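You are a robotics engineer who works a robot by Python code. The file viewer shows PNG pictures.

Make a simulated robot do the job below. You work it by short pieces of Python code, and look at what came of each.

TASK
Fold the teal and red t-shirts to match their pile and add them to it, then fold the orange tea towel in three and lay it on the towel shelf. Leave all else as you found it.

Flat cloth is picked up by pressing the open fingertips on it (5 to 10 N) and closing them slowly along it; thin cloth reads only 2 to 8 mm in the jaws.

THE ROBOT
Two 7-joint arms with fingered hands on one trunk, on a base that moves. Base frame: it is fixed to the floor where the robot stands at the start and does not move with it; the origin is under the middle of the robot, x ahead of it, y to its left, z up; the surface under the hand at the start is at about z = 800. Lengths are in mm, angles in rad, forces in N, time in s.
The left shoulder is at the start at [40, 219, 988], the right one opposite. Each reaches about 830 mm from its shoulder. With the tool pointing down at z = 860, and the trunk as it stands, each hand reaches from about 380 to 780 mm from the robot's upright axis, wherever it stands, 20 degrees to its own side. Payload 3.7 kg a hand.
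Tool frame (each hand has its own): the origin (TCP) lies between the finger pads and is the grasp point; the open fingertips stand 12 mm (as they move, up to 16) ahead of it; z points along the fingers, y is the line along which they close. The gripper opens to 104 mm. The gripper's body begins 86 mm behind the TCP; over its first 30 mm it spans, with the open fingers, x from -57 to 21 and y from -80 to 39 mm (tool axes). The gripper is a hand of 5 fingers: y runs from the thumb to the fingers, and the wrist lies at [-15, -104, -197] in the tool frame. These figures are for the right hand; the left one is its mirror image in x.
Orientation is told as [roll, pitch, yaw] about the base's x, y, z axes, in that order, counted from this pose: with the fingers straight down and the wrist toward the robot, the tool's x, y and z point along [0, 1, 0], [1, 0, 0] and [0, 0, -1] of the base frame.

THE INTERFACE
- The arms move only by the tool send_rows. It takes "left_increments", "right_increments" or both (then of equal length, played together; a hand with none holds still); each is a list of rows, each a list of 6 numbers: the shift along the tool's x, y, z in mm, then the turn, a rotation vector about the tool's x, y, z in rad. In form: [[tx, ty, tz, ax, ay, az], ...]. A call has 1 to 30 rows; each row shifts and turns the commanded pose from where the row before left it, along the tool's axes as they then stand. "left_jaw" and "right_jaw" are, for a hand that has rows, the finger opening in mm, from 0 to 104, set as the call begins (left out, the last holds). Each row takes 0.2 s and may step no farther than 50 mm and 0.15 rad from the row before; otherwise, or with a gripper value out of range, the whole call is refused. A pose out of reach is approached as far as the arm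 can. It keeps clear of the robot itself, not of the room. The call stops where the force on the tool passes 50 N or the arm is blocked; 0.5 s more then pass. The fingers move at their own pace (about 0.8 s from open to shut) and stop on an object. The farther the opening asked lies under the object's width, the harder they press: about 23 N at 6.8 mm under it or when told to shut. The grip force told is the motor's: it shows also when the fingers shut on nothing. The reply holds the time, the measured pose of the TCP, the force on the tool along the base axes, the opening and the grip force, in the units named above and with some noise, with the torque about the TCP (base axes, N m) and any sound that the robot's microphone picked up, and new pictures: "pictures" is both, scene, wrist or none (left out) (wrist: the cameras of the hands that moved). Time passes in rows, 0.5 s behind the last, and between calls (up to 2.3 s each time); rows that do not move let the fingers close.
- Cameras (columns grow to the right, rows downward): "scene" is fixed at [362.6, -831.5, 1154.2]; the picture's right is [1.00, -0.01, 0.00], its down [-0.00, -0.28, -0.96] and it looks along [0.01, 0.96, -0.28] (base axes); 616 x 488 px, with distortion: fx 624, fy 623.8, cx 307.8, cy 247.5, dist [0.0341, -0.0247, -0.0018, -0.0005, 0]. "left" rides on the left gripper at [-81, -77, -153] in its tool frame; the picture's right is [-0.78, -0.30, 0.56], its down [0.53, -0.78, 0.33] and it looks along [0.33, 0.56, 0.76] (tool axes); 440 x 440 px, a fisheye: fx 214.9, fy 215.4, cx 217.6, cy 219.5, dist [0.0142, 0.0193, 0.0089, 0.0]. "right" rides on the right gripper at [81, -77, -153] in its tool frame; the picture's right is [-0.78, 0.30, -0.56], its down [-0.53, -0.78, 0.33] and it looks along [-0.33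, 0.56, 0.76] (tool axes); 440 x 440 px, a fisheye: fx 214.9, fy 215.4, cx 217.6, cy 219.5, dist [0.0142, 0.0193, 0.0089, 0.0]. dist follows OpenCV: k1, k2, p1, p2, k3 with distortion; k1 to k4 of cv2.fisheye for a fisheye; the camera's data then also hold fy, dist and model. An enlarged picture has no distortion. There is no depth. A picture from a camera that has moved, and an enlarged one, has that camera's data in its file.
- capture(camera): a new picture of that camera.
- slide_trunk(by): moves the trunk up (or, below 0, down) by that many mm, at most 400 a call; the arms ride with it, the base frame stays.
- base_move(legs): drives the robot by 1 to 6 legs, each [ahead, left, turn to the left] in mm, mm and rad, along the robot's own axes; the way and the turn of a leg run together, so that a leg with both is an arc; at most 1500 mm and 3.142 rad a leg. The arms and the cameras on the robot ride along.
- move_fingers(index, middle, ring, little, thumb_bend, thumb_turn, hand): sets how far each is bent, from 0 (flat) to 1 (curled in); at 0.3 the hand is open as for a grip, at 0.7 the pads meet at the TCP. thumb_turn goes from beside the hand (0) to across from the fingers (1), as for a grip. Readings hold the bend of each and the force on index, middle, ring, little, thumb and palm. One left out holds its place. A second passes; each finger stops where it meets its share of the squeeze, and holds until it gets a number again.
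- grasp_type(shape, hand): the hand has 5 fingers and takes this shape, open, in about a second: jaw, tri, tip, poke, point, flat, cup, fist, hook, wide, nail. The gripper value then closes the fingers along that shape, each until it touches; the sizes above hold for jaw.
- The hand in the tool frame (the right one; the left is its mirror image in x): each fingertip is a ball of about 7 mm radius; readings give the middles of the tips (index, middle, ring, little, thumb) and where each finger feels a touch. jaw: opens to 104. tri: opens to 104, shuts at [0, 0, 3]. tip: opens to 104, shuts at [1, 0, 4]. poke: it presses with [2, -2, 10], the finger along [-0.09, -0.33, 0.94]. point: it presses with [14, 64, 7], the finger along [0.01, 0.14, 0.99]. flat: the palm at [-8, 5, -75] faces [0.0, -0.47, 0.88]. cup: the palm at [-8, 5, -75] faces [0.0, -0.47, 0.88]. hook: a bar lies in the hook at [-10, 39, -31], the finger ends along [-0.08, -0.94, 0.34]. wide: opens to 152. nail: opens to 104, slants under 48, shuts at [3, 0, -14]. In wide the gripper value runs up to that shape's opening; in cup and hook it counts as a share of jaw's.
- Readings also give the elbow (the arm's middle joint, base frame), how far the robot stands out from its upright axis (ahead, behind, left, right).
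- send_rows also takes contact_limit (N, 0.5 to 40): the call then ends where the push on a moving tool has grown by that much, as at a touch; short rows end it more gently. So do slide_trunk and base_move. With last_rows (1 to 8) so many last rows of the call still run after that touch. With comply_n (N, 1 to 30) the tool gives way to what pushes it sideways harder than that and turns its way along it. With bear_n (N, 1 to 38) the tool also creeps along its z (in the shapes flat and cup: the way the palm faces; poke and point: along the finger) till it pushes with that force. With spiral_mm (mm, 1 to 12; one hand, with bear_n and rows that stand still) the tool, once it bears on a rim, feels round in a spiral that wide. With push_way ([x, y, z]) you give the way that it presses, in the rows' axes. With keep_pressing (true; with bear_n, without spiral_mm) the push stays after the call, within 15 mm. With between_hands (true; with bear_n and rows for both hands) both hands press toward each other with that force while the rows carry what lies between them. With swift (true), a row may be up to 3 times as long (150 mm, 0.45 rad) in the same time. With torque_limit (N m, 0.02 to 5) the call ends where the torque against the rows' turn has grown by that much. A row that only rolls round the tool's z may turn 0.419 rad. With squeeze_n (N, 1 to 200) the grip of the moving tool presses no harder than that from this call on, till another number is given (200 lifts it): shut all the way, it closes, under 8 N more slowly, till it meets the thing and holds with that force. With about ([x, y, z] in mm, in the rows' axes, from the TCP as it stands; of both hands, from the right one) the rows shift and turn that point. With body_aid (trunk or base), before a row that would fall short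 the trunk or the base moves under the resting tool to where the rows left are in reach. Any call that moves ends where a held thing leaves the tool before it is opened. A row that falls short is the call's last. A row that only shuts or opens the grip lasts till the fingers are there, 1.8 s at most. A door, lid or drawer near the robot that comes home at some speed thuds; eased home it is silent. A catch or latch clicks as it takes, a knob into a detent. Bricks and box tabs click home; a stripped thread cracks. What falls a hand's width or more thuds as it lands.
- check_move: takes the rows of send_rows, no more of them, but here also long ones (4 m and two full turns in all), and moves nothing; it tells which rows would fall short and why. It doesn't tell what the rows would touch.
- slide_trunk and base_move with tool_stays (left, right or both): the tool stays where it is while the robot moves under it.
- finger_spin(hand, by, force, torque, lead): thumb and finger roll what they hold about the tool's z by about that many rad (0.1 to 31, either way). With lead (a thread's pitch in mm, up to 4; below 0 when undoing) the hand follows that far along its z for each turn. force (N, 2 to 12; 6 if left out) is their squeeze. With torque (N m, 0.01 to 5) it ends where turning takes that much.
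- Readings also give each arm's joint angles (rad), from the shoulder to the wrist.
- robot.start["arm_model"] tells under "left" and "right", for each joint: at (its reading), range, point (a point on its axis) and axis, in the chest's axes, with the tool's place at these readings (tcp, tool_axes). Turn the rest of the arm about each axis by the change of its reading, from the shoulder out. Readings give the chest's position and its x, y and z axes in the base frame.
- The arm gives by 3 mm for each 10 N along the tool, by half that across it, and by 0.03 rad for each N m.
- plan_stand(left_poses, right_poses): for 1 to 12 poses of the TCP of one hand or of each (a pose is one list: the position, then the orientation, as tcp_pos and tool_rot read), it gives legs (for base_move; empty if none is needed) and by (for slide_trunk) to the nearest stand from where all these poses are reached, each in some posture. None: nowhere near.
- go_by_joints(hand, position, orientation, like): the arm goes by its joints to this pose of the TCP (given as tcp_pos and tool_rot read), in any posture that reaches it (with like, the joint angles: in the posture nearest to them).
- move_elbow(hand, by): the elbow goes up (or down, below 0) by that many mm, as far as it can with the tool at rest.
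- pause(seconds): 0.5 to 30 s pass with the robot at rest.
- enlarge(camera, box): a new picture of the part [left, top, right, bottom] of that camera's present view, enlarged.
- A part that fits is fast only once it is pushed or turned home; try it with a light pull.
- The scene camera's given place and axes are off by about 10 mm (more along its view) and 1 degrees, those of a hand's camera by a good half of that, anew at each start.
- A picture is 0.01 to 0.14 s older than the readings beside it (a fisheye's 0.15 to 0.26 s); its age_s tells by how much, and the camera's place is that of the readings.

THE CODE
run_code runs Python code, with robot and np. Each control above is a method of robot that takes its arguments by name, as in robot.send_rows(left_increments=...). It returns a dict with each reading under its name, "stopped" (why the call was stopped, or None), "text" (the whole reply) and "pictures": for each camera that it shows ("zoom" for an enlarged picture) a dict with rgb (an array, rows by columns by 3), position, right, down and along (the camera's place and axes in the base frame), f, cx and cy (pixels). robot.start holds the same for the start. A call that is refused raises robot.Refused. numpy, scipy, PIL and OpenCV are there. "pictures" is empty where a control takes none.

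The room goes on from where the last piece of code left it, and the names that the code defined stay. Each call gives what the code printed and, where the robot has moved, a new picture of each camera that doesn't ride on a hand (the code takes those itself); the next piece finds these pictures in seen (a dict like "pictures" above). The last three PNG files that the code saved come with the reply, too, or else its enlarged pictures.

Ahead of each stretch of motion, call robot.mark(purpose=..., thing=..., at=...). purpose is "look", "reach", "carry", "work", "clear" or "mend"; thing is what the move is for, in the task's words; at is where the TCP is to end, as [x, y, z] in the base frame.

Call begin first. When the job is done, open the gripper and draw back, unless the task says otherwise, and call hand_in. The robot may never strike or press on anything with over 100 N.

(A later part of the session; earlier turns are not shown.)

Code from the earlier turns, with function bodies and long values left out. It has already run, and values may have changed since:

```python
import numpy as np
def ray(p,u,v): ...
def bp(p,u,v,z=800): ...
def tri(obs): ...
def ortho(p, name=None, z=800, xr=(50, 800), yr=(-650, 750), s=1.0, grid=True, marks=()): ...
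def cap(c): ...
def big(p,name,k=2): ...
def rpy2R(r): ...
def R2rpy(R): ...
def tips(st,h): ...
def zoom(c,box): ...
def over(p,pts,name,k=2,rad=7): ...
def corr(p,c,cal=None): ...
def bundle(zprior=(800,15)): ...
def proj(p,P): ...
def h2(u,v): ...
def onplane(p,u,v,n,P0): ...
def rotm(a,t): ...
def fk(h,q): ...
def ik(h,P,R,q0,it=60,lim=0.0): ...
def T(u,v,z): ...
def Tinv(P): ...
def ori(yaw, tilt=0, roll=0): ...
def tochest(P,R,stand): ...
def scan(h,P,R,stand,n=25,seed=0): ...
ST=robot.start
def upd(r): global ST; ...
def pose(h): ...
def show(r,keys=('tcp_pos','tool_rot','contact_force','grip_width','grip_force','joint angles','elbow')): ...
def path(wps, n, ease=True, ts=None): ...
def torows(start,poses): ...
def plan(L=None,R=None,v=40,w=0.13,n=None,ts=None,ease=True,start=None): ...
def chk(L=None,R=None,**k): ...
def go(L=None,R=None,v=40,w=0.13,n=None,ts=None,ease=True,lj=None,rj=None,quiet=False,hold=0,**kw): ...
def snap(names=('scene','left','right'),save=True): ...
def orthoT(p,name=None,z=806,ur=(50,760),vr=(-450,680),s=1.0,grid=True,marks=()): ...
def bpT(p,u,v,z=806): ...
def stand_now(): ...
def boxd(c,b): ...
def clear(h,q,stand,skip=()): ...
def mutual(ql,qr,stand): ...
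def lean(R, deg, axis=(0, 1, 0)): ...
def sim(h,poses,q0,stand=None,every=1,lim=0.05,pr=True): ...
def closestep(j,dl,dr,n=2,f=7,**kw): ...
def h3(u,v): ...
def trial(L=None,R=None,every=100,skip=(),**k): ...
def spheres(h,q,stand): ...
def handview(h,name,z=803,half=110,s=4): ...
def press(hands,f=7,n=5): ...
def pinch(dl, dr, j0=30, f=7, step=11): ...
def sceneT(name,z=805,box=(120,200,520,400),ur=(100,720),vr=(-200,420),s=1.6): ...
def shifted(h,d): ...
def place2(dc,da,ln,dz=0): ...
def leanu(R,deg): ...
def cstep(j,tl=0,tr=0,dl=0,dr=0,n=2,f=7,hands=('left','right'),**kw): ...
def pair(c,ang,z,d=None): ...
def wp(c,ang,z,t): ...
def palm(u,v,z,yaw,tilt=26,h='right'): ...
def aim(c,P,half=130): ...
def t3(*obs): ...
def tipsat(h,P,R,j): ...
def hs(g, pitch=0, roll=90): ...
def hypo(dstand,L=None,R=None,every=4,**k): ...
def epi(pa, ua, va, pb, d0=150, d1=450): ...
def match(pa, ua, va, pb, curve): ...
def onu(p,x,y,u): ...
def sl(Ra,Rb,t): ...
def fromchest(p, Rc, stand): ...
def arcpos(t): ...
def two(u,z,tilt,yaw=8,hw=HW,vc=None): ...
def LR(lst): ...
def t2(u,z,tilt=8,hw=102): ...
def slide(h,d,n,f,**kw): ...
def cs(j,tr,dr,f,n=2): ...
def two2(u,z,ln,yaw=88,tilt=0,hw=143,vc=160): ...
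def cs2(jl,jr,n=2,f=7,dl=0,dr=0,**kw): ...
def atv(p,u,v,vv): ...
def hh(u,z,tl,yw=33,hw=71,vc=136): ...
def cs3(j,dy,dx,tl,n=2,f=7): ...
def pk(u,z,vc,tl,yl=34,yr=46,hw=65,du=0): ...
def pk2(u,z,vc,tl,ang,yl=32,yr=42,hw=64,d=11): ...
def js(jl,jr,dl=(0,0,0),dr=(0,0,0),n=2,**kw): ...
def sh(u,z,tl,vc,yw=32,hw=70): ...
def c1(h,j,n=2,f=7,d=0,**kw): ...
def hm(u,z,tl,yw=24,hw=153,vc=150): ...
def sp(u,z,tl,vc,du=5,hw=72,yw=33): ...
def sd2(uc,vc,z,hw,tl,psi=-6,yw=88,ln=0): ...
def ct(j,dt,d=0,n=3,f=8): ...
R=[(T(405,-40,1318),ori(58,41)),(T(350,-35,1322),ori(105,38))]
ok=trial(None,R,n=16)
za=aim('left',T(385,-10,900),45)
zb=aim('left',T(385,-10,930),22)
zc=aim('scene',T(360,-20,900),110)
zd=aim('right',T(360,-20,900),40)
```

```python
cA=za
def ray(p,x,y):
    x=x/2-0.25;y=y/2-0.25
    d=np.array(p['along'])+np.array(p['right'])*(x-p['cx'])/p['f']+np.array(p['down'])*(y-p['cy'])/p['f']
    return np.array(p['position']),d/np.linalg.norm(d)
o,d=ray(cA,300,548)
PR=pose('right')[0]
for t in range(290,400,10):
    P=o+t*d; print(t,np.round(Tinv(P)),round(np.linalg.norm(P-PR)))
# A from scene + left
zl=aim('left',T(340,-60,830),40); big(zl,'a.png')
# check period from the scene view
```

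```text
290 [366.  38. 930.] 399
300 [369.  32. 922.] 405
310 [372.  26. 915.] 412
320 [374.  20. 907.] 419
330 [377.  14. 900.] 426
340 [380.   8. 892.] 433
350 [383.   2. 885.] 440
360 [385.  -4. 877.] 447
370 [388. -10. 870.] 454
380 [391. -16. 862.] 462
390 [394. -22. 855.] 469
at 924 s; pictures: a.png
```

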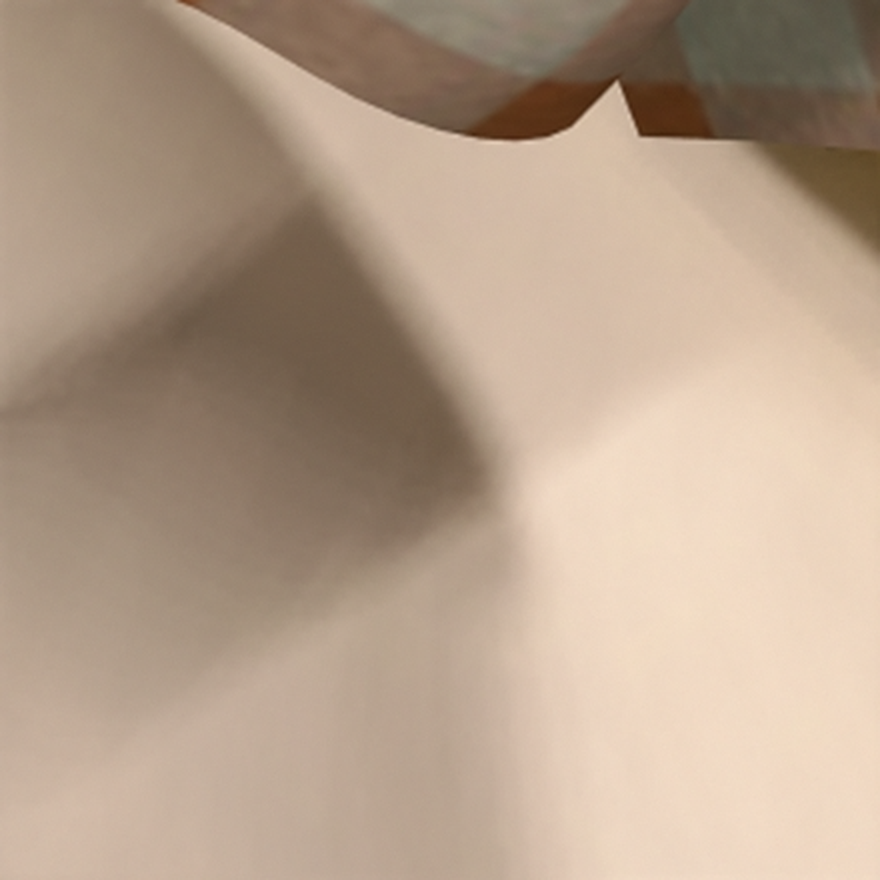

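```python
L=[(T(402,88,962),ori(-30,0,-65))]
ok=trial(L,None,v=22)
if ok[0] and ok[1]>12 and ok[2]>12:
    robot.mark(purpose='reach',thing='orange tea towel',at=[float(x) for x in T(362,15,932)])
    go(L,None,v=22,lj=40)
    cB=aim('left',T(370,25,925),60); big(cB,'a.png')
    big(cap('left'),'b.png')
```

```text
clear {'left': ((54, 'cam', 'shelf'), 5)} mutual ((292, 'cam', 'fingers'), 0) end q {'left': [1.09, 0.78, -1.01, 1.24, 2.32, -1.12, 0.0]}
6 rows; every row is in reach
left fingertips at the last pose, as now bent (base frame): [[433.0, 33.0, 966.0], [437.0, 39.0, 951.0], [443.0, 47.0, 937.0], [455.0, 61.0, 929.0], [377.0, 76.0, 961.0]]
t 925.4 stopped: None base [-136.2, -43.7, -0.07] chest [-132.7, -39.0, 1115.2]
  left T [402.0, 89.0, 962.0] tcp_pos=[407.5, 58.8, 962.5] tool_rot=[-1.129, -0.002, -0.599] contact_force=[0.4, -0.3, 0.4] grip_width=41.0 grip_force=0.1 joint angles=[1.08, 0.784, -0.984, 1.257, 2.304, -1.122, 0.012] elbow=[150.7, 370.8, 1014.4]
  right T [350.0, -34.0, 1322.0] tcp_pos=[347.0, -59.9, 1322.1] tool_rot=[-0.005, -0.655, 1.751] contact_force=[0.4, 0.5, -0.5] grip_width=3.6 grip_force=22.3 joint angles=[1.808, 0.08, -0.443, 0.695, 1.981, -1.723, -0.742] elbow=[190.1, -300.4, 1209.5]
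   left joints allow a turn about the tool's z of: [1.047, -2.094]
at 925 s; pictures: scene, a.png, b.png
```

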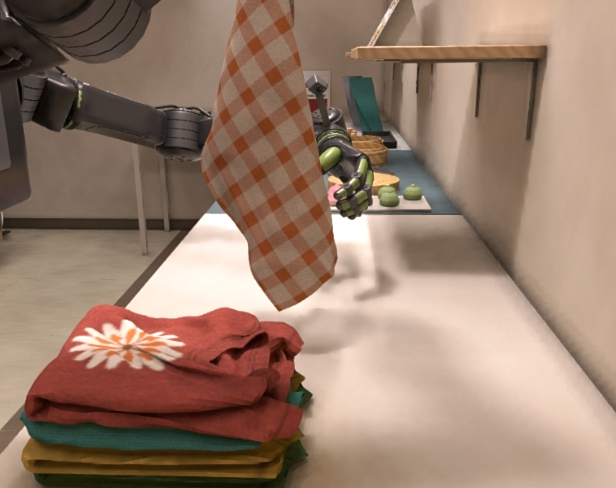

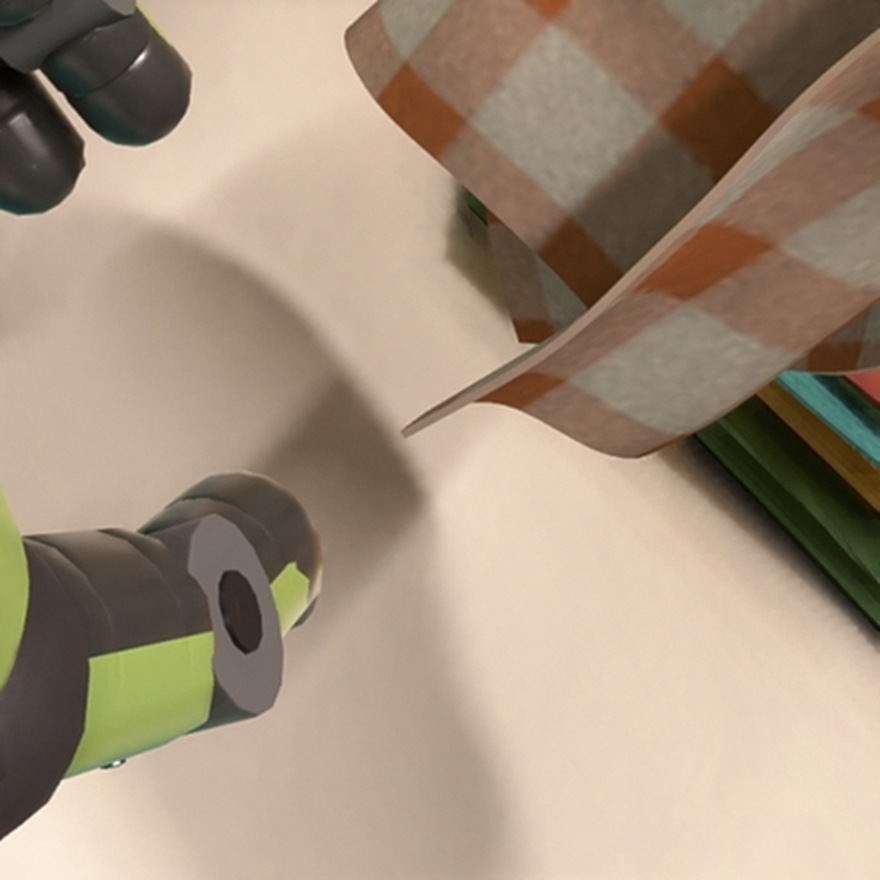

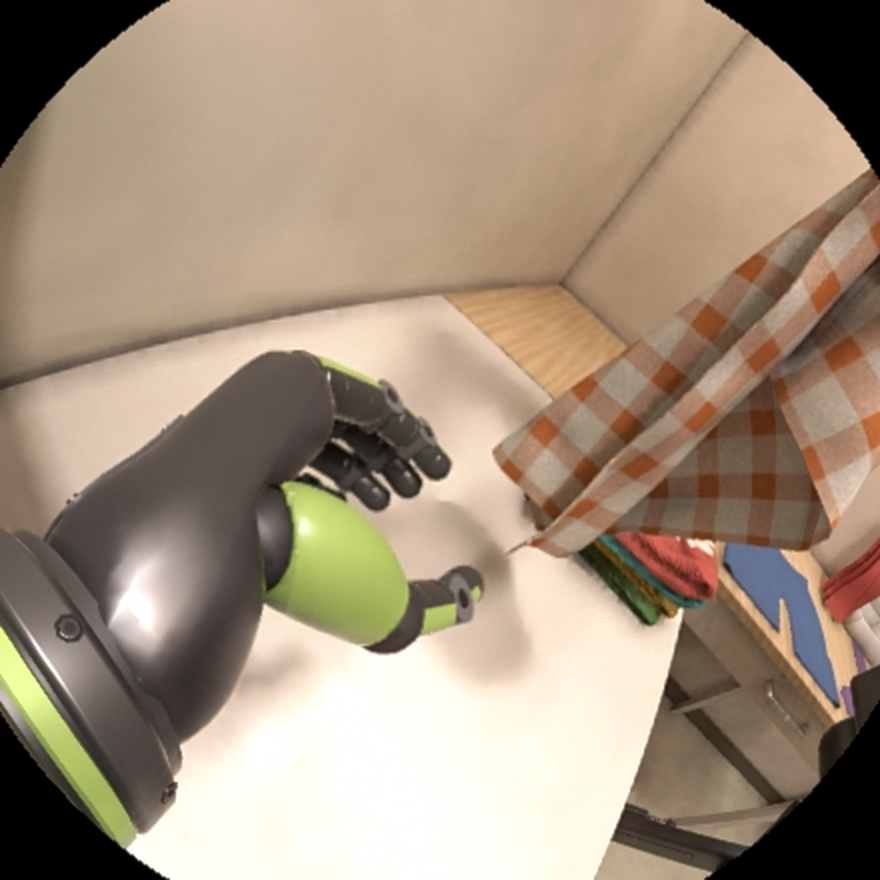

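```python
for nm,a,b in (('C',(300,548),(404,433)),('e1',(560,556),(522,408)),('e1i',(608,503),(566,380)),('sq',(750,345),(690,298)),('sq2',(848,238),(772,243)),('sq3',(618,303),(640,290)),('flute',(452,58),(347,35))):
    print(nm,t3((cA,*a),(cB,*b)))
cC=aim('left',T(370,25,925),60); big(cC,'a.png')
print(Tinv(cB['position']),np.round([Tinv(p) for p in tips(ST,'left')]))
```

```text
Traceback (most recent call last):
  File "code315", line 3, in <module>
    print(nm,t3((cA,*a),(cB,*b)))
             ~~^^^^^^^^^^^^^^^^^
  File "code65", line 3, in t3
    X,e=tri([(p,*h2(u,v)) for p,u,v in obs]); return np.round(Tinv(X),1),[np.round(a,0).tolist() for a in e]
        ~~~^^^^^^^^^^^^^^^^^^^^^^^^^^^^^^^^^
  File "code2", line 36, in tri
    w=ray(p,u,v);M=np.eye(3)-np.outer(w,w);A+=M;b+=M@np.array(p['position'])
                   ~~~~~~~~~^~~~~~~~~~~~~~
ValueError: operands could not be broadcast together with shapes (3,3) (6,6)
at 925 s; pictures: none, as the robot has not moved
```

```python
import cv2
pl=cap('left'); psn=cap('scene')
for p in (pl,psn,cA): print({k:(v if k!='rgb' else v.shape) for k,v in p.items() if k not in('position','right','down','along')})
def ray(p,u,v):
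    fy=p.get('fy',p['f']) or p['f']
    x=(u-p['cx'])/p['f']; y=(v-p['cy'])/fy
    dist=p.get('dist',None); model=str(p.get('model',''))
    if dist is not None and 'fish' in model:
        k=list(dist)+[0]*4; td=np.hypot(x,y); th=td
        for _ in range(20):
            f_=th*(1+k[0]*th**2+k[1]*th**4+k[2]*th**6+k[3]*th**8)-td
            th-=f_/(1+3*k[0]*th**2+5*k[1]*th**4+7*k[2]*th**6+9*k[3]*th**8)
        s=np.sin(th)/max(td,1e-9); c=np.array([x*s,y*s,np.cos(th)])
    else:
        if dist is not None and np.any(np.array(dist)!=0):
            x,y=cv2.undistortPoints(np.array([[[x,y]]],float),np.eye(3),np.array(dist,float))[0,0]
        c=np.array([x,y,1.0])
    d=np.array(p['right'])*c[0]+np.array(p['down'])*c[1]+np.array(p['along'])*c[2]
    return d/np.linalg.norm(d)
for p in (pl,psn,cA):
    P=T(360,10,900); uv=np.ravel(proj(p,P)); d=ray(p,uv[0],uv[1]); w=P-np.array(p['position']); print(np.round(np.cross(d,w),3))
for nm,a,b in (('C',(300,548),(404,433)),('e1',(560,556),(522,408)),('e1i',(608,503),(566,380)),('sq',(750,345),(690,298)),('sq2',(848,238),(772,243)),('sq3',(618,303),(640,290)),('flute',(452,58),(347,35))):
    print(nm,t3((cA,*a),(cB,*b)))
cC=aim('left',T(370,25,925),60); big(cC,'a.png')
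print(Tinv(cB['position']),np.round([Tinv(p) for p in tips(ST,'left')]))
```

```text
{'f': 214.9, 'cx': 217.6, 'cy': 219.5, 'fy': 215.4, 'dist': array([0.0142, 0.0193, 0.0089, 0.    ]), 'model': 'fisheye', 'age_s': 0.2, 'rgb': (440, 440, 3)}
{'f': 624.0, 'cx': 307.8, 'cy': 247.5, 'fy': 623.8, 'dist': array([ 0.0341, -0.0247, -0.0018, -0.0005,  0.    ]), 'model': 'radial', 'age_s': 0.08, 'rgb': (488, 616, 3)}
{'f': 1424.6, 'cx': -258.4, 'cy': -211.9, 'age_s': 0.202, 'rgb': (440, 440, 3)}
[ 0.015 -0.016  0.013]
[-0.016  0.007  0.021]
[ 0. -0.  0.]
C (array([367.1,  36.4, 928.9]), [[3.0, -5.0], [-2.0, 3.0]])
e1 (array([356.1,  11.8, 927.4]), [[2.0, -3.0], [-1.0, 2.0]])
e1i (array([355.4,  11.2, 936.8]), [[2.0, -4.0], [-1.0, 3.0]])
sq (array([353.9,   8.4, 961.1]), [[2.0, -5.0], [-1.0, 3.0]])
sq2 (array([353. ,   6.1, 975.5]), [[2.0, -4.0], [-1.0, 3.0]])
sq3 (array([360.8,  20.4, 964.5]), [[2.0, -4.0], [-1.0, 3.0]])
flute (array([421.7, -52. , 905.6]), [[2.0, -5.0], [-1.0, 3.0]])
[ 391.05761986  207.06547923 1096.96896146] [[422.  70. 966.]
 [427.  76. 951.]
 [432.  84. 937.]
 [443.  99. 929.]
 [378.  99. 961.]]
at 925 s; pictures: a.png
```

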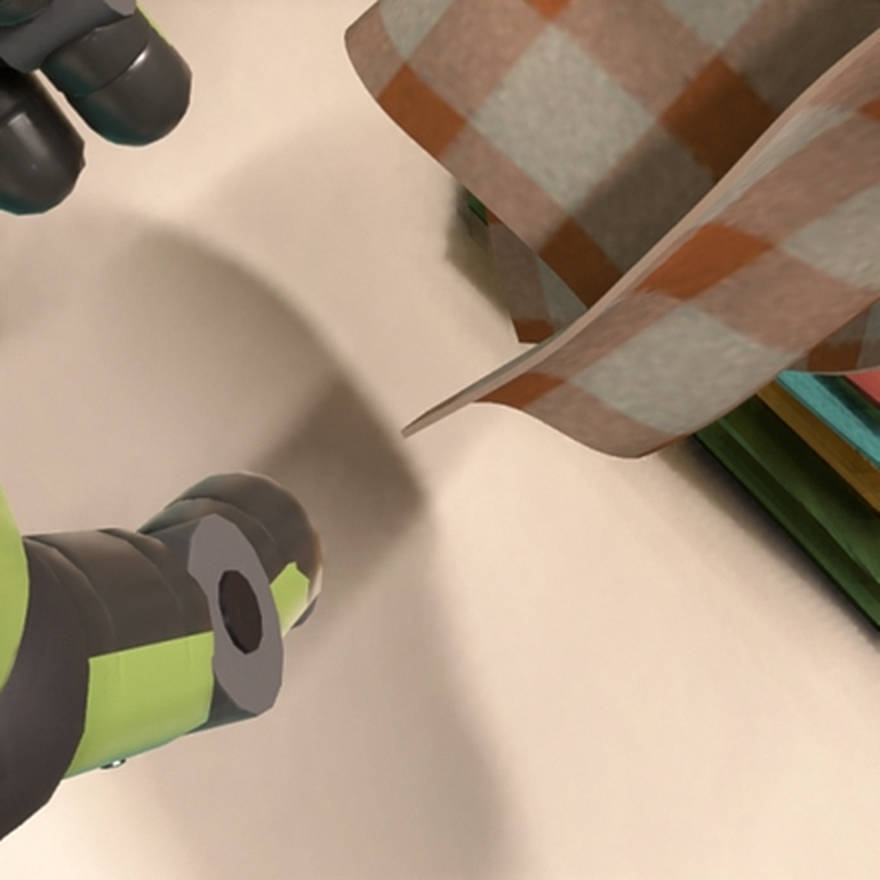

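```python
L=[(T(359.5,19,949),ori(-26,0,-68))]
ok=trial(L,None,v=16)
if ok[0] and ok[1]>12 and ok[2]>12:
    go(L,None,v=16)
    cD=aim('left',T(360,20,945),70); big(cD,'a.png')
```

```text
clear {'left': ((56, 'cam', 'shelf'), 0)} mutual ((291, 'cam', 'fingers'), 7) end q {'left': [0.97, 0.82, -1.04, 1.58, 2.23, -0.79, 0.19]}
8 rows; every row is in reach
left fingertips at the last pose, as now bent (base frame): [[380.0, -27.0, 953.0], [384.0, -22.0, 937.0], [389.0, -14.0, 922.0], [400.0, 0.0, 913.0], [335.0, 3.0, 947.0]]
t 927.3 stopped: None base [-136.2, -43.7, -0.07] chest [-131.7, -38.3, 1116.4]
  left T [359.0, 18.0, 950.0] tcp_pos=[359.7, -8.6, 949.8] tool_rot=[-1.189, -0.008, -0.534] contact_force=[0.1, 0.3, -0.8] grip_width=41.0 grip_force=0.0 joint angles=[0.974, 0.829, -1.04, 1.59, 2.248, -0.789, 0.173] elbow=[127.7, 383.7, 998.2]
  right T [351.0, -34.0, 1322.0] tcp_pos=[347.3, -60.1, 1321.8] tool_rot=[-0.005, -0.655, 1.751] contact_force=[-0.2, 0.3, -1.2] grip_width=3.6 grip_force=22.3 joint angles=[1.808, 0.079, -0.443, 0.691, 1.981, -1.723, -0.744] elbow=[192.2, -299.1, 1207.0]
   left joints allow a turn about the tool's z of: [1.571, -2.443]
at 927 s; pictures: scene, a.png
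```

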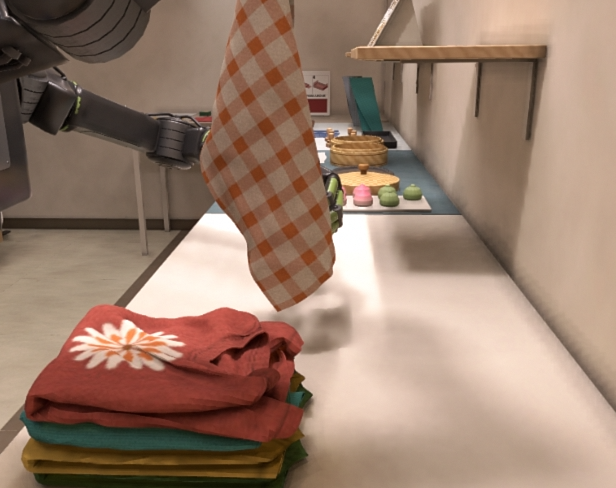

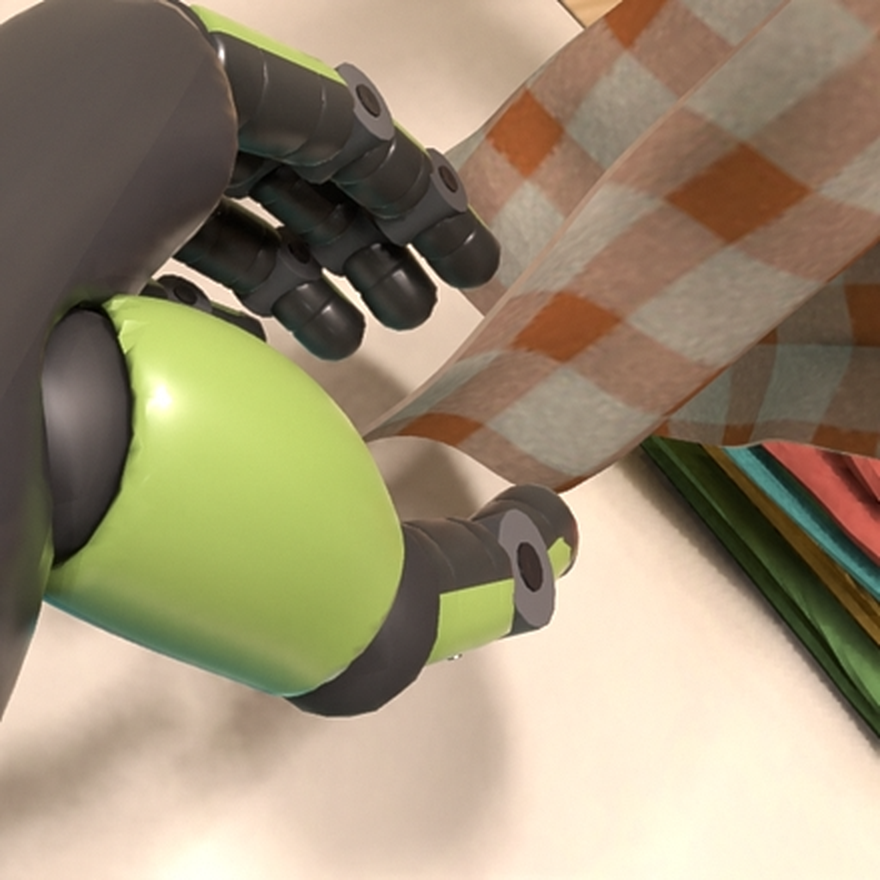

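```python
r=upd(robot.send_rows(left_increments=[[0]*6]*3,left_jaw=0,squeeze_n=22)); show(r) if False else None
print(ST['left']['grip_width'] if 'left' in ST and isinstance(ST['left'],dict) else [k for k in ST][:20])
print(r['text'][:600])
cD=aim('left',T(360,20,945),70); big(cD,'a.png')
```

```text
['stopped', 'text', 'time_s', 'left_tcp_pos', 'left_tool_rot', 'left_contact_force', 'left_ft_torque', 'left_grip_width', 'left_grip_force', 'left_shape', 'left_bend', 'left_finger forces', 'left_fingertips', 'left_joint angles', 'left_elbow', 'right_tcp_pos', 'right_tool_rot', 'right_contact_force', 'right_ft_torque', 'right_grip_width']
time_s: 930.0
left_tcp_pos: [359.9, -8.4, 950.3]
left_tool_rot: [-1.189, -0.009, -0.534]
left_contact_force: [0.6, -0.1, 2.0]
left_mean force: [0.03, 0.13, 0.1]
left_ft_torque: [-0.06, 0.06, 0.01]
left_grip_width: 0.0
left_grip_force: 21.6
left_shape: jaw
left_bend: [0.7, 0.71, 0.72, 0.72, 0.7, 1.0]
left_finger forces: [0.0, 0.0, 0.0, 0.0, 0.1, 0.0]
left_fingertips: [[-7.0, 1.6, 4.4], [7.0, -0.2, 3.6], [27.6, -0.3, 1.3], [43.0, 1.4, -12.4], [-0.1, -7.0, 4.7]]
left_joint angles: [0.974, 0.829, -1.038, 1.59, 2.248, -0.789, 0.173]
left_elbow: [127.7, 383.7, 998.2]
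right_tcp_pos: [347.3, -60.0, 13
at 930 s; pictures: scene, a.png
```

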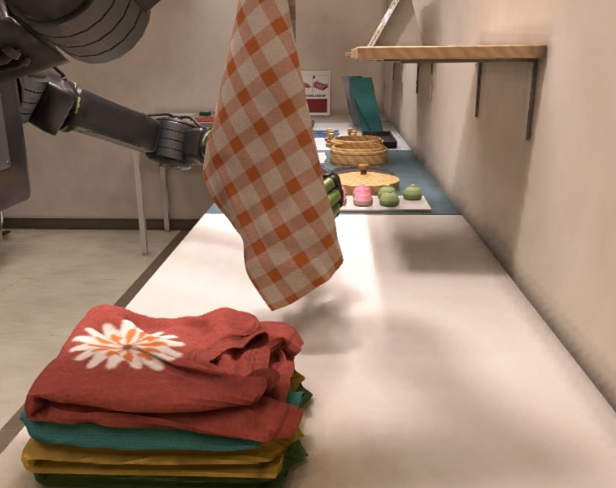

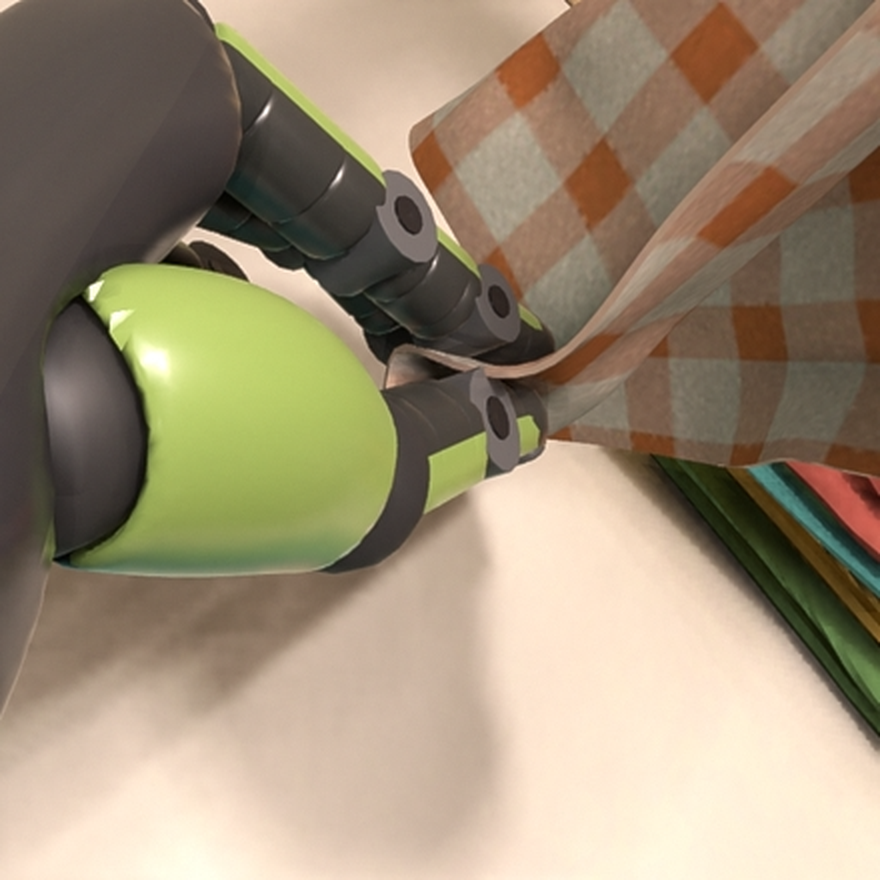

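```python
def drp(D,th,d,z,yl,tl,yr,tr,W=374,rl=0):
    e1=np.array([np.cos(np.radians(th)),np.sin(np.radians(th))]); e2=np.array([e1[1],-e1[0]])
    R_=np.array(D)+22*e1+d*e2; L_=R_+W*e1
    return (T(*L_,z),ori(yl,tl,rl)),(T(*R_,z),ori(yr,tr))
D0=(165,195)
seq=[drp((160,205),58,-15,1090,-32,24,82,24),
     drp((160,205),54,50,1025,-35,26,76,24),
     drp((160,200),40,122,955,-42,28,62,20),
     drp((158,192),23,198,885,-50,28,45,16),
     drp((156,180),12,262,832,-54,26,32,12),
     drp((155,165),10,268,820,-54,24,28,10)]
for a,b in seq: print(np.round(Tinv(a[0])),np.round(Tinv(b[0])))
def simseq(stand,seq,qL,qR,n=24,every=4):
    st={'left':seq[0][0],'right':seq[0][1]}
    rows,PP=plan([s[0] for s in seq[1:]],[s[1] for s in seq[1:]],n=n,start=st,ts=list(range(len(seq))))
    Q={}
    for h,q in (('left',qL),('right',qR)):
        for _ in range(30): q,e=ik(h,*tochest(*st[h],stand),np.array(q),lim=0.05)
        Q[h]=sim(h,[st[h]]+list(PP[h]),q,stand=stand,every=every,lim=0.03)
    print('mutual',min((mutual(a,b,stand),i) for i,(a,b) in enumerate(zip(Q['left'],Q['right']))))
    return Q
Q=simseq((-120,50,0,1117),seq,ST['left_joint angles'],ST['right_joint angles'])
```

```text
[ 357.  549. 1090.] [ 159.  232. 1090.]
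[ 433.  496. 1025.] [ 213.  193. 1025.]
[542. 361. 955.] [255. 121. 955.]
[600. 164. 885.] [256.  18. 885.]
[598.   6. 832.] [232. -72. 832.]
[592. -30. 820.] [223. -95. 820.]
left 0 [ 357.  549. 1090.] err 0.0 [ 1.19  1.52 -0.79  1.36  2.17 -1.14 -0.76] (48, 'fingers', 'shelf')
left 4 [ 403.  522. 1049.] err 0.0 [ 1.14  1.4  -0.83  1.33  2.16 -1.04 -0.82] (18, 'knuckle', 'shelf')
left 8 [498. 429. 985.] err 0.0 [ 1.15  1.06 -0.89  1.17  2.04 -0.92 -0.87] (25, 'palm', 'shelf')
left 12 [578. 265. 919.] err 0.1 [ 1.19  0.63 -0.98  0.92  1.94 -0.8  -0.95] (33, 'wrist', 'shelf')
left 16 [602.  83. 858.] err 0.2 [ 1.21  0.18 -1.03  0.56  1.91 -0.69 -1.08] (62, 'fingers', 'wall')
left 18 [599.  14. 835.] err 1.0 [ 1.28 -0.12 -0.94  0.13  1.98 -0.71 -1.34] (65, 'fingers', 'wall')
left 19 [597.  -1. 830.] err 9.8 [ 1.21 -0.09 -0.9   0.3   1.81 -0.67 -1.2 ] (74, 'fingers', 'wall')
left 20 [596. -13. 826.] err 14.8 [ 1.19 -0.1  -0.86  0.32  1.72 -0.65 -1.15] (73, 'knuckle', 'table')
left 21 [594. -23. 822.] err 8.2 [ 1.35 -0.3  -0.68  0.06  1.86 -0.7  -1.54] (87, 'fore', 'shelf')
left 22 [593. -28. 821.] err 136.7 [ 1.27 -0.22 -0.76  0.06  1.75 -0.67 -1.32] (71, 'knuckle', 'table')
left 23 [592. -30. 820.] err 12.1 [ 1.31 -0.28 -0.72  0.06  1.81 -0.69 -1.44] (94, 'fingers', 'wall')
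left 24 [592. -30. 820.] err 29.6 [ 1.24 -0.21 -0.8   0.12  1.75 -0.67 -1.27] (63, 'knuckle', 'table')
right 0 [ 159.  232. 1090.] err 0.1 [ 1.38  0.08 -1.01  2.09  1.16 -1.2   0.51] (100, 'elbow', 'pile')
right 4 [ 195.  210. 1049.] err 0.0 [ 1.28  0.19 -1.05  2.12  1.09 -1.14  0.45] (67, 'elbow', 'pile')
right 8 [243. 156. 985.] err 0.0 [ 1.14  0.38 -1.09  2.18  0.95 -1.11  0.46] (30, 'elbow', 'pile')
right 12 [257.  71. 919.] err 0.0 [ 0.95  0.63 -1.1   2.33  0.73 -1.14  0.6 ] (0, 'elbow', 'pile')
right 16 [247. -27. 858.] err 0.0 [ 0.71  0.92 -1.07  2.45  0.51 -1.09  0.75] (45, 'elbow', 'pile')
right 18 [234. -67. 835.] err 2.9 [ 0.65  1.06 -1.11  2.48  0.42 -1.03  0.86] (24, 'flange', 'pile')
right 19 [230. -76. 830.] err 5.1 [ 0.71  1.1  -1.2   2.48  0.39 -1.01  0.93] (16, 'palm', 'pile')
right 20 [228. -84. 826.] err 6.1 [ 0.8   1.14 -1.31  2.48  0.36 -0.97  0.99] (8, 'palm', 'pile')
right 21 [225. -90. 822.] err 6.9 [ 0.89  1.17 -1.43  2.48  0.34 -0.95  1.06] (2, 'palm', 'pile')
right 22 [224. -94. 821.] err 7.7 [ 1.    1.18 -1.56  2.48  0.31 -0.94  1.12] (-2, 'palm', 'pile')
right 23 [223. -95. 820.] err 8.1 [ 1.11  1.17 -1.68  2.48  0.3  -0.94  1.18] (-2, 'palm', 'pile')
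right 24 [223. -95. 820.] err 8.3 [ 1.21  1.17 -1.78  2.48  0.28 -0.93  1.23] (-2, 'palm', 'pile')
mutual ((152, 'cam', 'knuckle'), 21)
at 930 s; pictures: none, as the robot has not moved
```

```python
def simseq2(stand,seq,qL,qR,n=24,skip=()):
    st={'left':seq[0][0],'right':seq[0][1]}
    rows,PP=plan([s[0] for s in seq[1:]],[s[1] for s in seq[1:]],n=n,start=st,ts=list(range(len(seq))))
    Q={};out={}
    for h,q in (('left',qL),('right',qR)):
        q=np.array(q)
        for _ in range(30): q,e=ik(h,*tochest(*st[h],stand),q,lim=0.05)
        Q[h]=[];E=[]
        for P,R_ in [st[h]]+list(PP[h]):
            q,e=ik(h,*tochest(P,R_,stand),q,lim=0.03); Q[h].append(q);E.append(e*200)
        out[h]=(round(max(E),1),int(np.argmax(E)),min((clear(h,q,stand,skip),i) for i,q in enumerate(Q[h])),np.round([Q[h][0][3],Q[h][-1][3]],2).tolist())
    print(stand,out,min((mutual(a,b,stand),i) for i,(a,b) in enumerate(zip(Q['left'],Q['right']))))
    return Q
seq=[drp((160,228),58,-15,1085,-36,24,76,20),
     drp((160,228),54,50,1018,-40,26,70,18),
     drp((160,225),40,122,950,-48,28,58,14),
     drp((160,220),22,198,882,-56,26,42,8),
     drp((160,214),9,262,832,-60,22,26,4),
     drp((160,200),7,268,820,-60,20,22,4)]
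for a,b in seq: print(np.round(Tinv(a[0])),np.round(Tinv(b[0])))
for stand in [(-150,90,-20,1117),(-150,130,-25,1150),(-130,150,-30,1150),(-150,110,-22,1170),(-120,80,-12,1150)]:
    Q=simseq2(stand,seq,ST['left_joint angles'],ST['right_joint angles'])
```

```text
[ 357.  572. 1085.] [ 159.  255. 1085.]
[ 433.  519. 1018.] [ 213.  216. 1018.]
[542. 386. 950.] [255. 146. 950.]
[601. 185. 882.] [255.  45. 882.]
[592.  17. 832.] [223. -41. 832.]
[586. -18. 820.] [214. -63. 820.]
(-150, 90, -20, 1117) {'left': (np.float64(0.2), 21, ((3, 'wrist', 'shelf'), 9), [1.4, 0.62]), 'right': (np.float64(0.2), 19, ((38, 'palm', 'pile'), 23), [1.82, 2.18])} ((177, 'upper', 'fingers'), 0)
(-150, 130, -25, 1150) {'left': (np.float64(0.1), 22, ((3, 'wrist', 'shelf'), 9), [1.6, 0.59]), 'right': (np.float64(0.1), 19, ((38, 'palm', 'pile'), 23), [1.88, 2.05])} ((188, 'cam', 'knuckle'), 24)
(-130, 150, -30, 1150) {'left': (np.float64(0.1), 22, ((3, 'wrist', 'shelf'), 9), [1.72, 0.9]), 'right': (np.float64(0.1), 19, ((38, 'palm', 'pile'), 23), [1.93, 2.05])} ((180, 'upper', 'fingers'), 0)
(-150, 110, -22, 1170) {'left': (np.float64(0.2), 22, ((3, 'wrist', 'shelf'), 9), [1.53, 0.37]), 'right': (np.float64(0.1), 19, ((38, 'palm', 'pile'), 23), [1.89, 2.07])} ((188, 'cam', 'knuckle'), 23)
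(-120, 80, -12, 1150) {'left': (np.float64(0.2), 21, ((3, 'wrist', 'shelf'), 9), [1.45, 0.49]), 'right': (np.float64(0.2), 19, ((38, 'palm', 'pile'), 23), [2.02, 2.33])} ((182, 'upper', 'fingers'), 0)
at 930 s; pictures: none, as the robot has not moved
```

```python
seq=[drp((160,228),58,-15,1085,-36,28,76,20),
     drp((160,228),55,48,1015,-40,34,70,18),
     drp((160,225),41,122,945,-48,34,58,14),
     drp((160,220),22,198,880,-56,29,42,8),
     drp((160,214),9,262,832,-60,22,26,4),
     drp((160,200),7,268,820,-60,20,22,4)]
SD=(-125,145,-24,1117)
Q=simseq2(SD,seq,ST['left_joint angles'],ST['right_joint angles'])
def ride(h,sd):
    s0=stand_now(); P,R_=pose(h); p=Tinv(P); a=np.radians(sd[2]-s0[2]); Rz=rotm(np.array([0,0,1.]),a)
    q=Rz@np.array([p[0]-s0[0],p[1]-s0[1],0])+[sd[0],sd[1],p[2]+sd[3]-s0[3]]
    return (T(*q),Rz@R_)
s0=(ride('left',SD),ride('right',SD)); print(np.round(Tinv(s0[0][0])),np.round(Tinv(s0[1][0])))
def spread(s0,end,W=368):
    a=Tinv(s0[0][0])-Tinv(s0[1][0]); b=Tinv(end[0][0])-Tinv(end[1][0]); m0=(Tinv(s0[0][0])+Tinv(s0[1][0]))/2; m1=(Tinv(end[0][0])+Tinv(end[1][0]))/2
    from scipy.spatial.transform import Rotation as Ro, Slerp
    out=[]
    for f in (0.25,0.5,0.75):
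        d=a/np.linalg.norm(a)*(1-f)+b/np.linalg.norm(b)*f; d=d/np.linalg.norm(d)*W; m=m0*(1-f)+m1*f; m[2]+=25*np.sin(np.pi*f)
        o=[Slerp([0,1],Ro.from_matrix([s0[i][1],end[i][1]]))(f).as_matrix() for i in (0,1)]
        out.append(((T(*(m+d/2)),o[0]),(T(*(m-d/2)),o[1])))
    return out+[end]
hi=drp((160,228),58,-15,1125,-36,28,76,22)
sA=spread(s0,hi)
for a,b in sA: print(np.round(Tinv(a[0])),np.round(Tinv(b[0])))
Q=simseq2(SD,[s0]+sA,ST['left_joint angles'],ST['right_joint angles'])
```

```text
(-125, 145, -24, 1117) {'left': (np.float64(0.9), 10, ((20, 'knuckle', 'shelf'), 6), [1.7, 0.85]), 'right': (np.float64(0.2), 19, ((38, 'palm', 'pile'), 23), [1.97, 2.2])} ((188, 'cam', 'knuckle'), 24)
[347.   5. 951.] [ 318.  -39. 1322.]
[357. 158. 985.] [ 271.   23. 1317.]
[ 369.  316. 1035.] [ 221.   80. 1276.]
[ 370.  454. 1090.] [ 183.  157. 1201.]
[ 357.  572. 1125.] [ 159.  255. 1125.]
(-125, 145, -24, 1117) {'left': (np.float64(0.1), 1, ((8, 'knuckle', 'shelf'), 14), [1.58, 1.65]), 'right': (np.float64(0.0), 24, ((129, 'elbow', 'pile'), 24), [0.7, 1.94])} ((194, 'upper', 'fingers'), 24)
at 930 s; pictures: none, as the robot has not moved
```

```python
s=stand_now(); print(s)
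robot.mark(purpose='carry',thing='orange tea towel',at=[float(x) for x in s0[1][0]])
# leg in robot axes: an arc; solve for the straight-equivalent twist
def leg_to(u,v,yaw):
    s=stand_now(); a0=np.radians(s[2]); da=np.radians(yaw-s[2])
    d=np.array([[np.cos(a0),np.sin(a0)],[-np.sin(a0),np.cos(a0)]])@np.array([u-s[0],v-s[1]])
    if abs(da)<1e-3: return [float(d[0]),float(d[1]),float(da)]
    V=np.array([[np.sin(da),-(1-np.cos(da))],[1-np.cos(da),np.sin(da)]])/da
    w=np.linalg.solve(V,d); return [float(w[0]),float(w[1]),float(da)]
lg=leg_to(-125,145,-24); print(lg)
r=upd(robot.base_move(legs=[lg])); show(r); print(stand_now())
```

```text
(np.float64(-128.506905052138), np.float64(-47.85504522953443), np.float64(0.23929543408423745), np.float64(1116.4))
[-36.54292089356216, 190.86615351729628, -0.4230555136883981]
t 933.6 stopped: stopped in leg 1: the force on the tool passed its limit at 65 N (the readings are from after the stop); the commanded pose is now the measured one base [-117.3, 154.3, -0.492] chest [-114.8, 151.3, 1117.0]
  left T [346.0, 3.0, 949.0] tcp_pos=[345.4, -22.5, 949.0] tool_rot=[-1.189, -0.006, -0.954] contact_force=[-0.3, -0.4, 0.6] grip_width=0.0 grip_force=21.3 joint angles=[0.976, 0.831, -1.042, 1.592, 2.246, -0.789, 0.178] elbow=[296.6, 430.3, 1000.6]
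  right T [318.0, -44.0, 1321.0] tcp_pos=[313.6, -67.4, 1320.8] tool_rot=[-0.003, -0.655, 1.332] contact_force=[0.1, 0.7, -1.6] grip_width=3.6 grip_force=21.5 joint angles=[1.806, 0.08, -0.443, 0.689, 1.981, -1.726, -0.745] elbow=[72.5, -222.2, 1208.7]
   stops so far: 1, the hardest at 65 N | stopped in leg 1: the force on the tool passed its limit at 65 N (the readings are from after the stop); the commanded pose is now the measured one
(np.float64(-125.69693581598486), np.float64(142.37629833112038), np.float64(-23.939523520436502), np.float64(1117.0))
at 934 s; hardest force stop 65 N; pictures: scene
```

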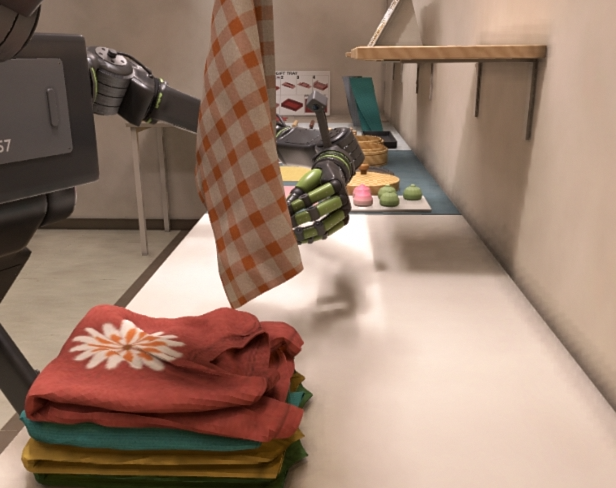

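```python
print(r['text'])
sd=stand_now()
for h in ('left','right'):
    S_,_=spheres(h,np.array(ST[h+'_joint angles']),sd)
    print(h,clear(h,np.array(ST[h+'_joint angles']),sd),[(nm,np.round(c).tolist(),r_) for c,r_,nm in S_][:40])
S=snap()
```

```text
time_s: 933.6
left_tcp_pos: [345.4, -22.5, 949.0]
left_tool_rot: [-1.189, -0.006, -0.954]
left_contact_force: [-0.3, -0.4, 0.6]
left_ft_torque: [-0.02, 0.02, 0.01]
left_grip_width: 0.0
left_grip_force: 21.3
left_shape: jaw
left_bend: [0.7, 0.7, 0.72, 0.72, 0.7, 1.0]
left_finger forces: [0.1, 0.0, 0.1, 0.0, 0.1, 0.0]
left_fingertips: [[-7.0, 1.6, 4.4], [7.5, 2.8, 6.5], [27.6, -0.3, 1.3], [43.0, 1.4, -12.4], [1.9, -7.5, 4.1]]
left_joint angles: [0.976, 0.831, -1.042, 1.592, 2.246, -0.789, 0.178]
left_elbow: [296.6, 430.3, 1000.6]
right_tcp_pos: [313.6, -67.4, 1320.8]
right_tool_rot: [-0.003, -0.655, 1.332]
right_contact_force: [0.1, 0.7, -1.6]
right_ft_torque: [0.03, -0.03, 0.0]
right_grip_width: 3.6
right_grip_force: 21.5
right_shape: jaw
right_bend: [0.7, 0.7, 0.71, 0.71, 0.7, 1.0]
right_finger forces: [0.0, 0.1, 0.1, 0.0, 0.0, 0.1]
right_fingertips: [[8.6, 7.9, 3.9], [-10.3, 7.6, 3.5], [-27.2, 4.2, -0.7], [-42.1, 6.0, -12.2], [-1.1, -1.1, -0.2]]
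right_joint angles: [1.806, 0.08, -0.443, 0.689, 1.981, -1.726, -0.745]
right_elbow: [72.5, -222.2, 1208.7]
trunk travel left (down, up): [-354.0, 117.0]
robot x, y, heading: [-117.3, 154.3, -0.492]
stands out: [606.0, 371.0, 520.0, 302.0]
chest position: [-114.8, 151.3, 1117.0]
chest axes: [[0.8802, -0.4746, -0.0026], [0.4746, 0.8802, -0.0009], [0.0027, -0.0004, 1.0]]
stops so far: 1, the hardest at 65 N
stopped in leg 1: the force on the tool passed its limit at 65 N (the readings are from after the stop); the commanded pose is now the measured one
left (68, 'cam', 'shelf') [('upper', [105.0, 377.0, 1070.0], 55), ('upper', [186.0, 415.0, 1035.0], 55), ('elbow', [266.0, 452.0, 999.0], 65), ('fore', [306.0, 391.0, 1002.0], 50), ('fore', [345.0, 329.0, 1006.0], 50), ('fore', [385.0, 268.0, 1009.0], 50), ('wrist', [425.0, 206.0, 1012.0], 68), ('flange', [415.0, 154.0, 996.0], 45), ('palm', [417.0, 103.0, 984.0], 42), ('knuckle', [428.0, 47.0, 971.0], 40), ('fingers', [400.0, 17.0, 954.0], 35), ('thumb', [367.0, 68.0, 975.0], 20), ('cam', [383.0, 136.0, 1085.0], 25)]
right (244, 'elbow', 'pile') [('upper', [-71.0, -129.0, 1155.0], 55), ('upper', [10.0, -170.0, 1182.0], 55), ('elbow', [92.0, -212.0, 1210.0], 65), ('fore', [143.0, -220.0, 1261.0], 50), ('fore', [194.0, -228.0, 1313.0], 50), ('fore', [246.0, -236.0, 1365.0], 50), ('wrist', [297.0, -244.0, 1417.0], 68), ('flange', [306.0, -191.0, 1402.0], 45), ('palm', [314.0, -139.0, 1401.0], 42), ('knuckle', [326.0, -83.0, 1408.0], 40), ('fingers', [331.0, -52.0, 1375.0], 35), ('thumb', [305.0, -105.0, 1350.0], 20), ('cam', [210.0, -180.0, 1398.0], 25)]
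at 938 s; pictures: scene.png, left.png, right.png
```

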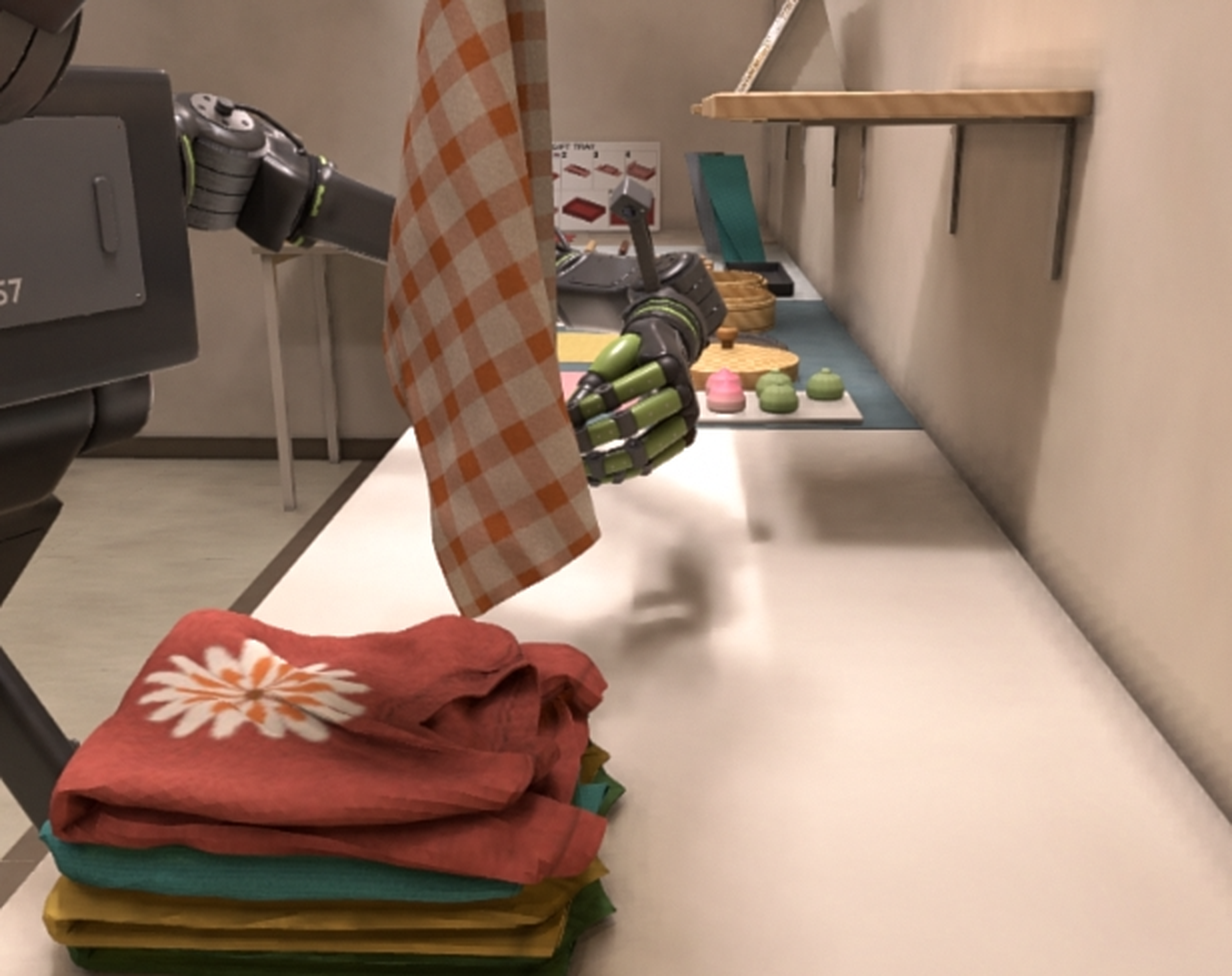

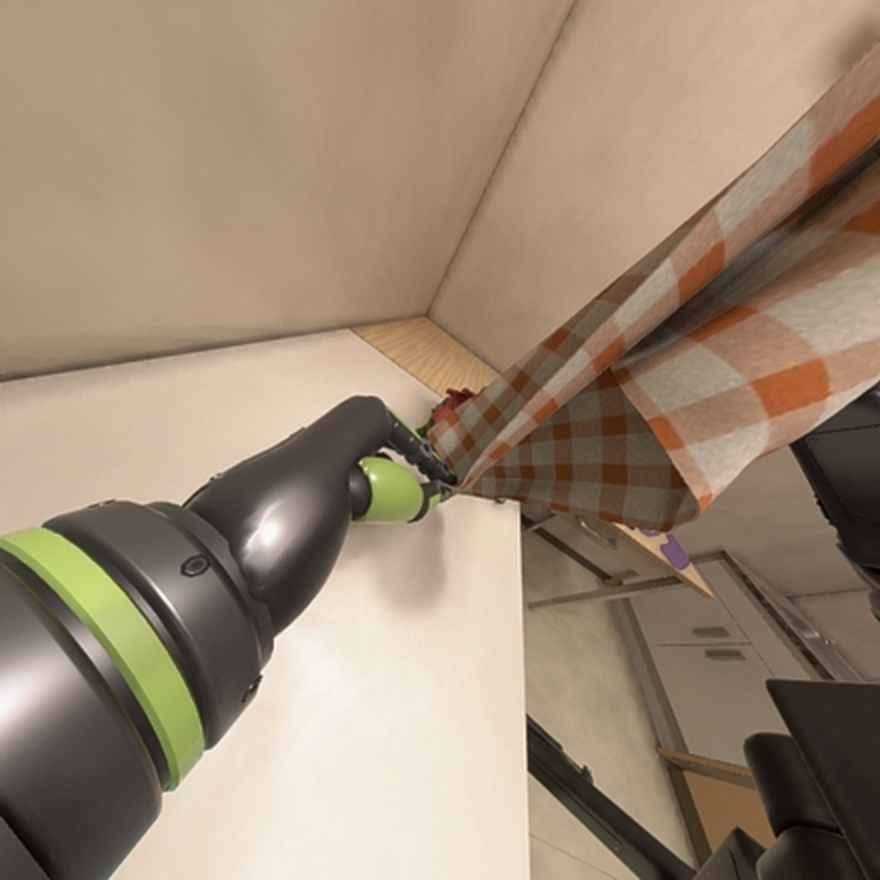

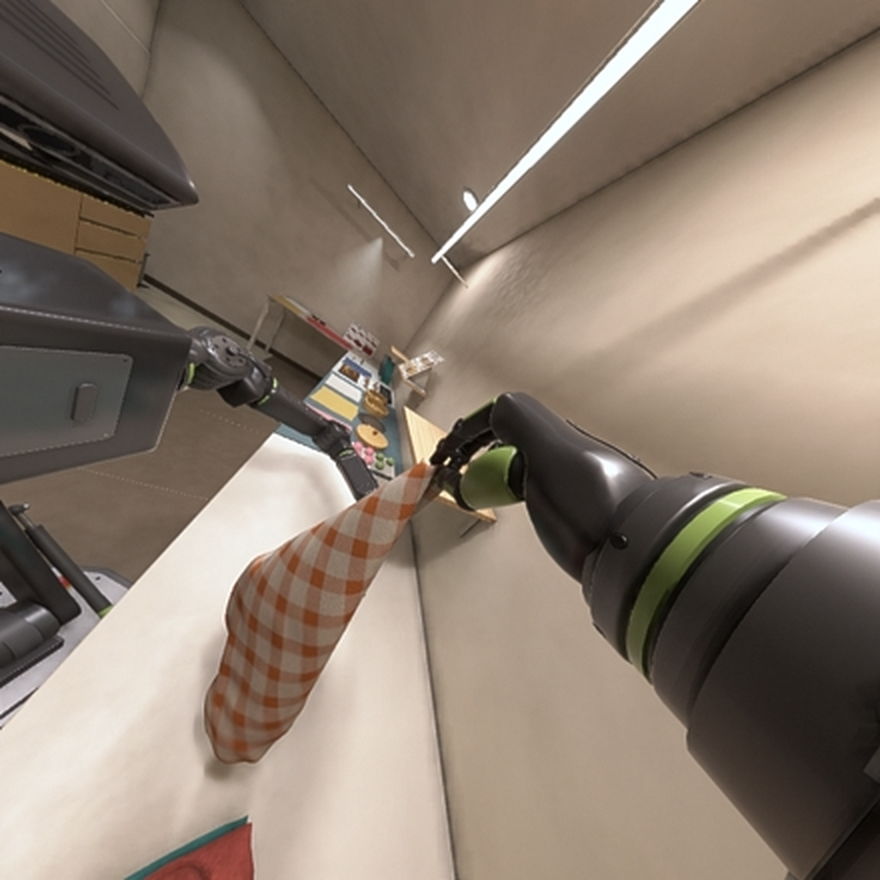

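```python
cD=aim('left',pose('left')[0],40); big(cD,'a.png')
cE=aim('scene',pose('left')[0],70); big(cE,'b.png')
cF=aim('right',pose('right')[0],40); big(cF,'c.png')
```

```text
at 938 s; pictures: a.png, b.png, c.png
```

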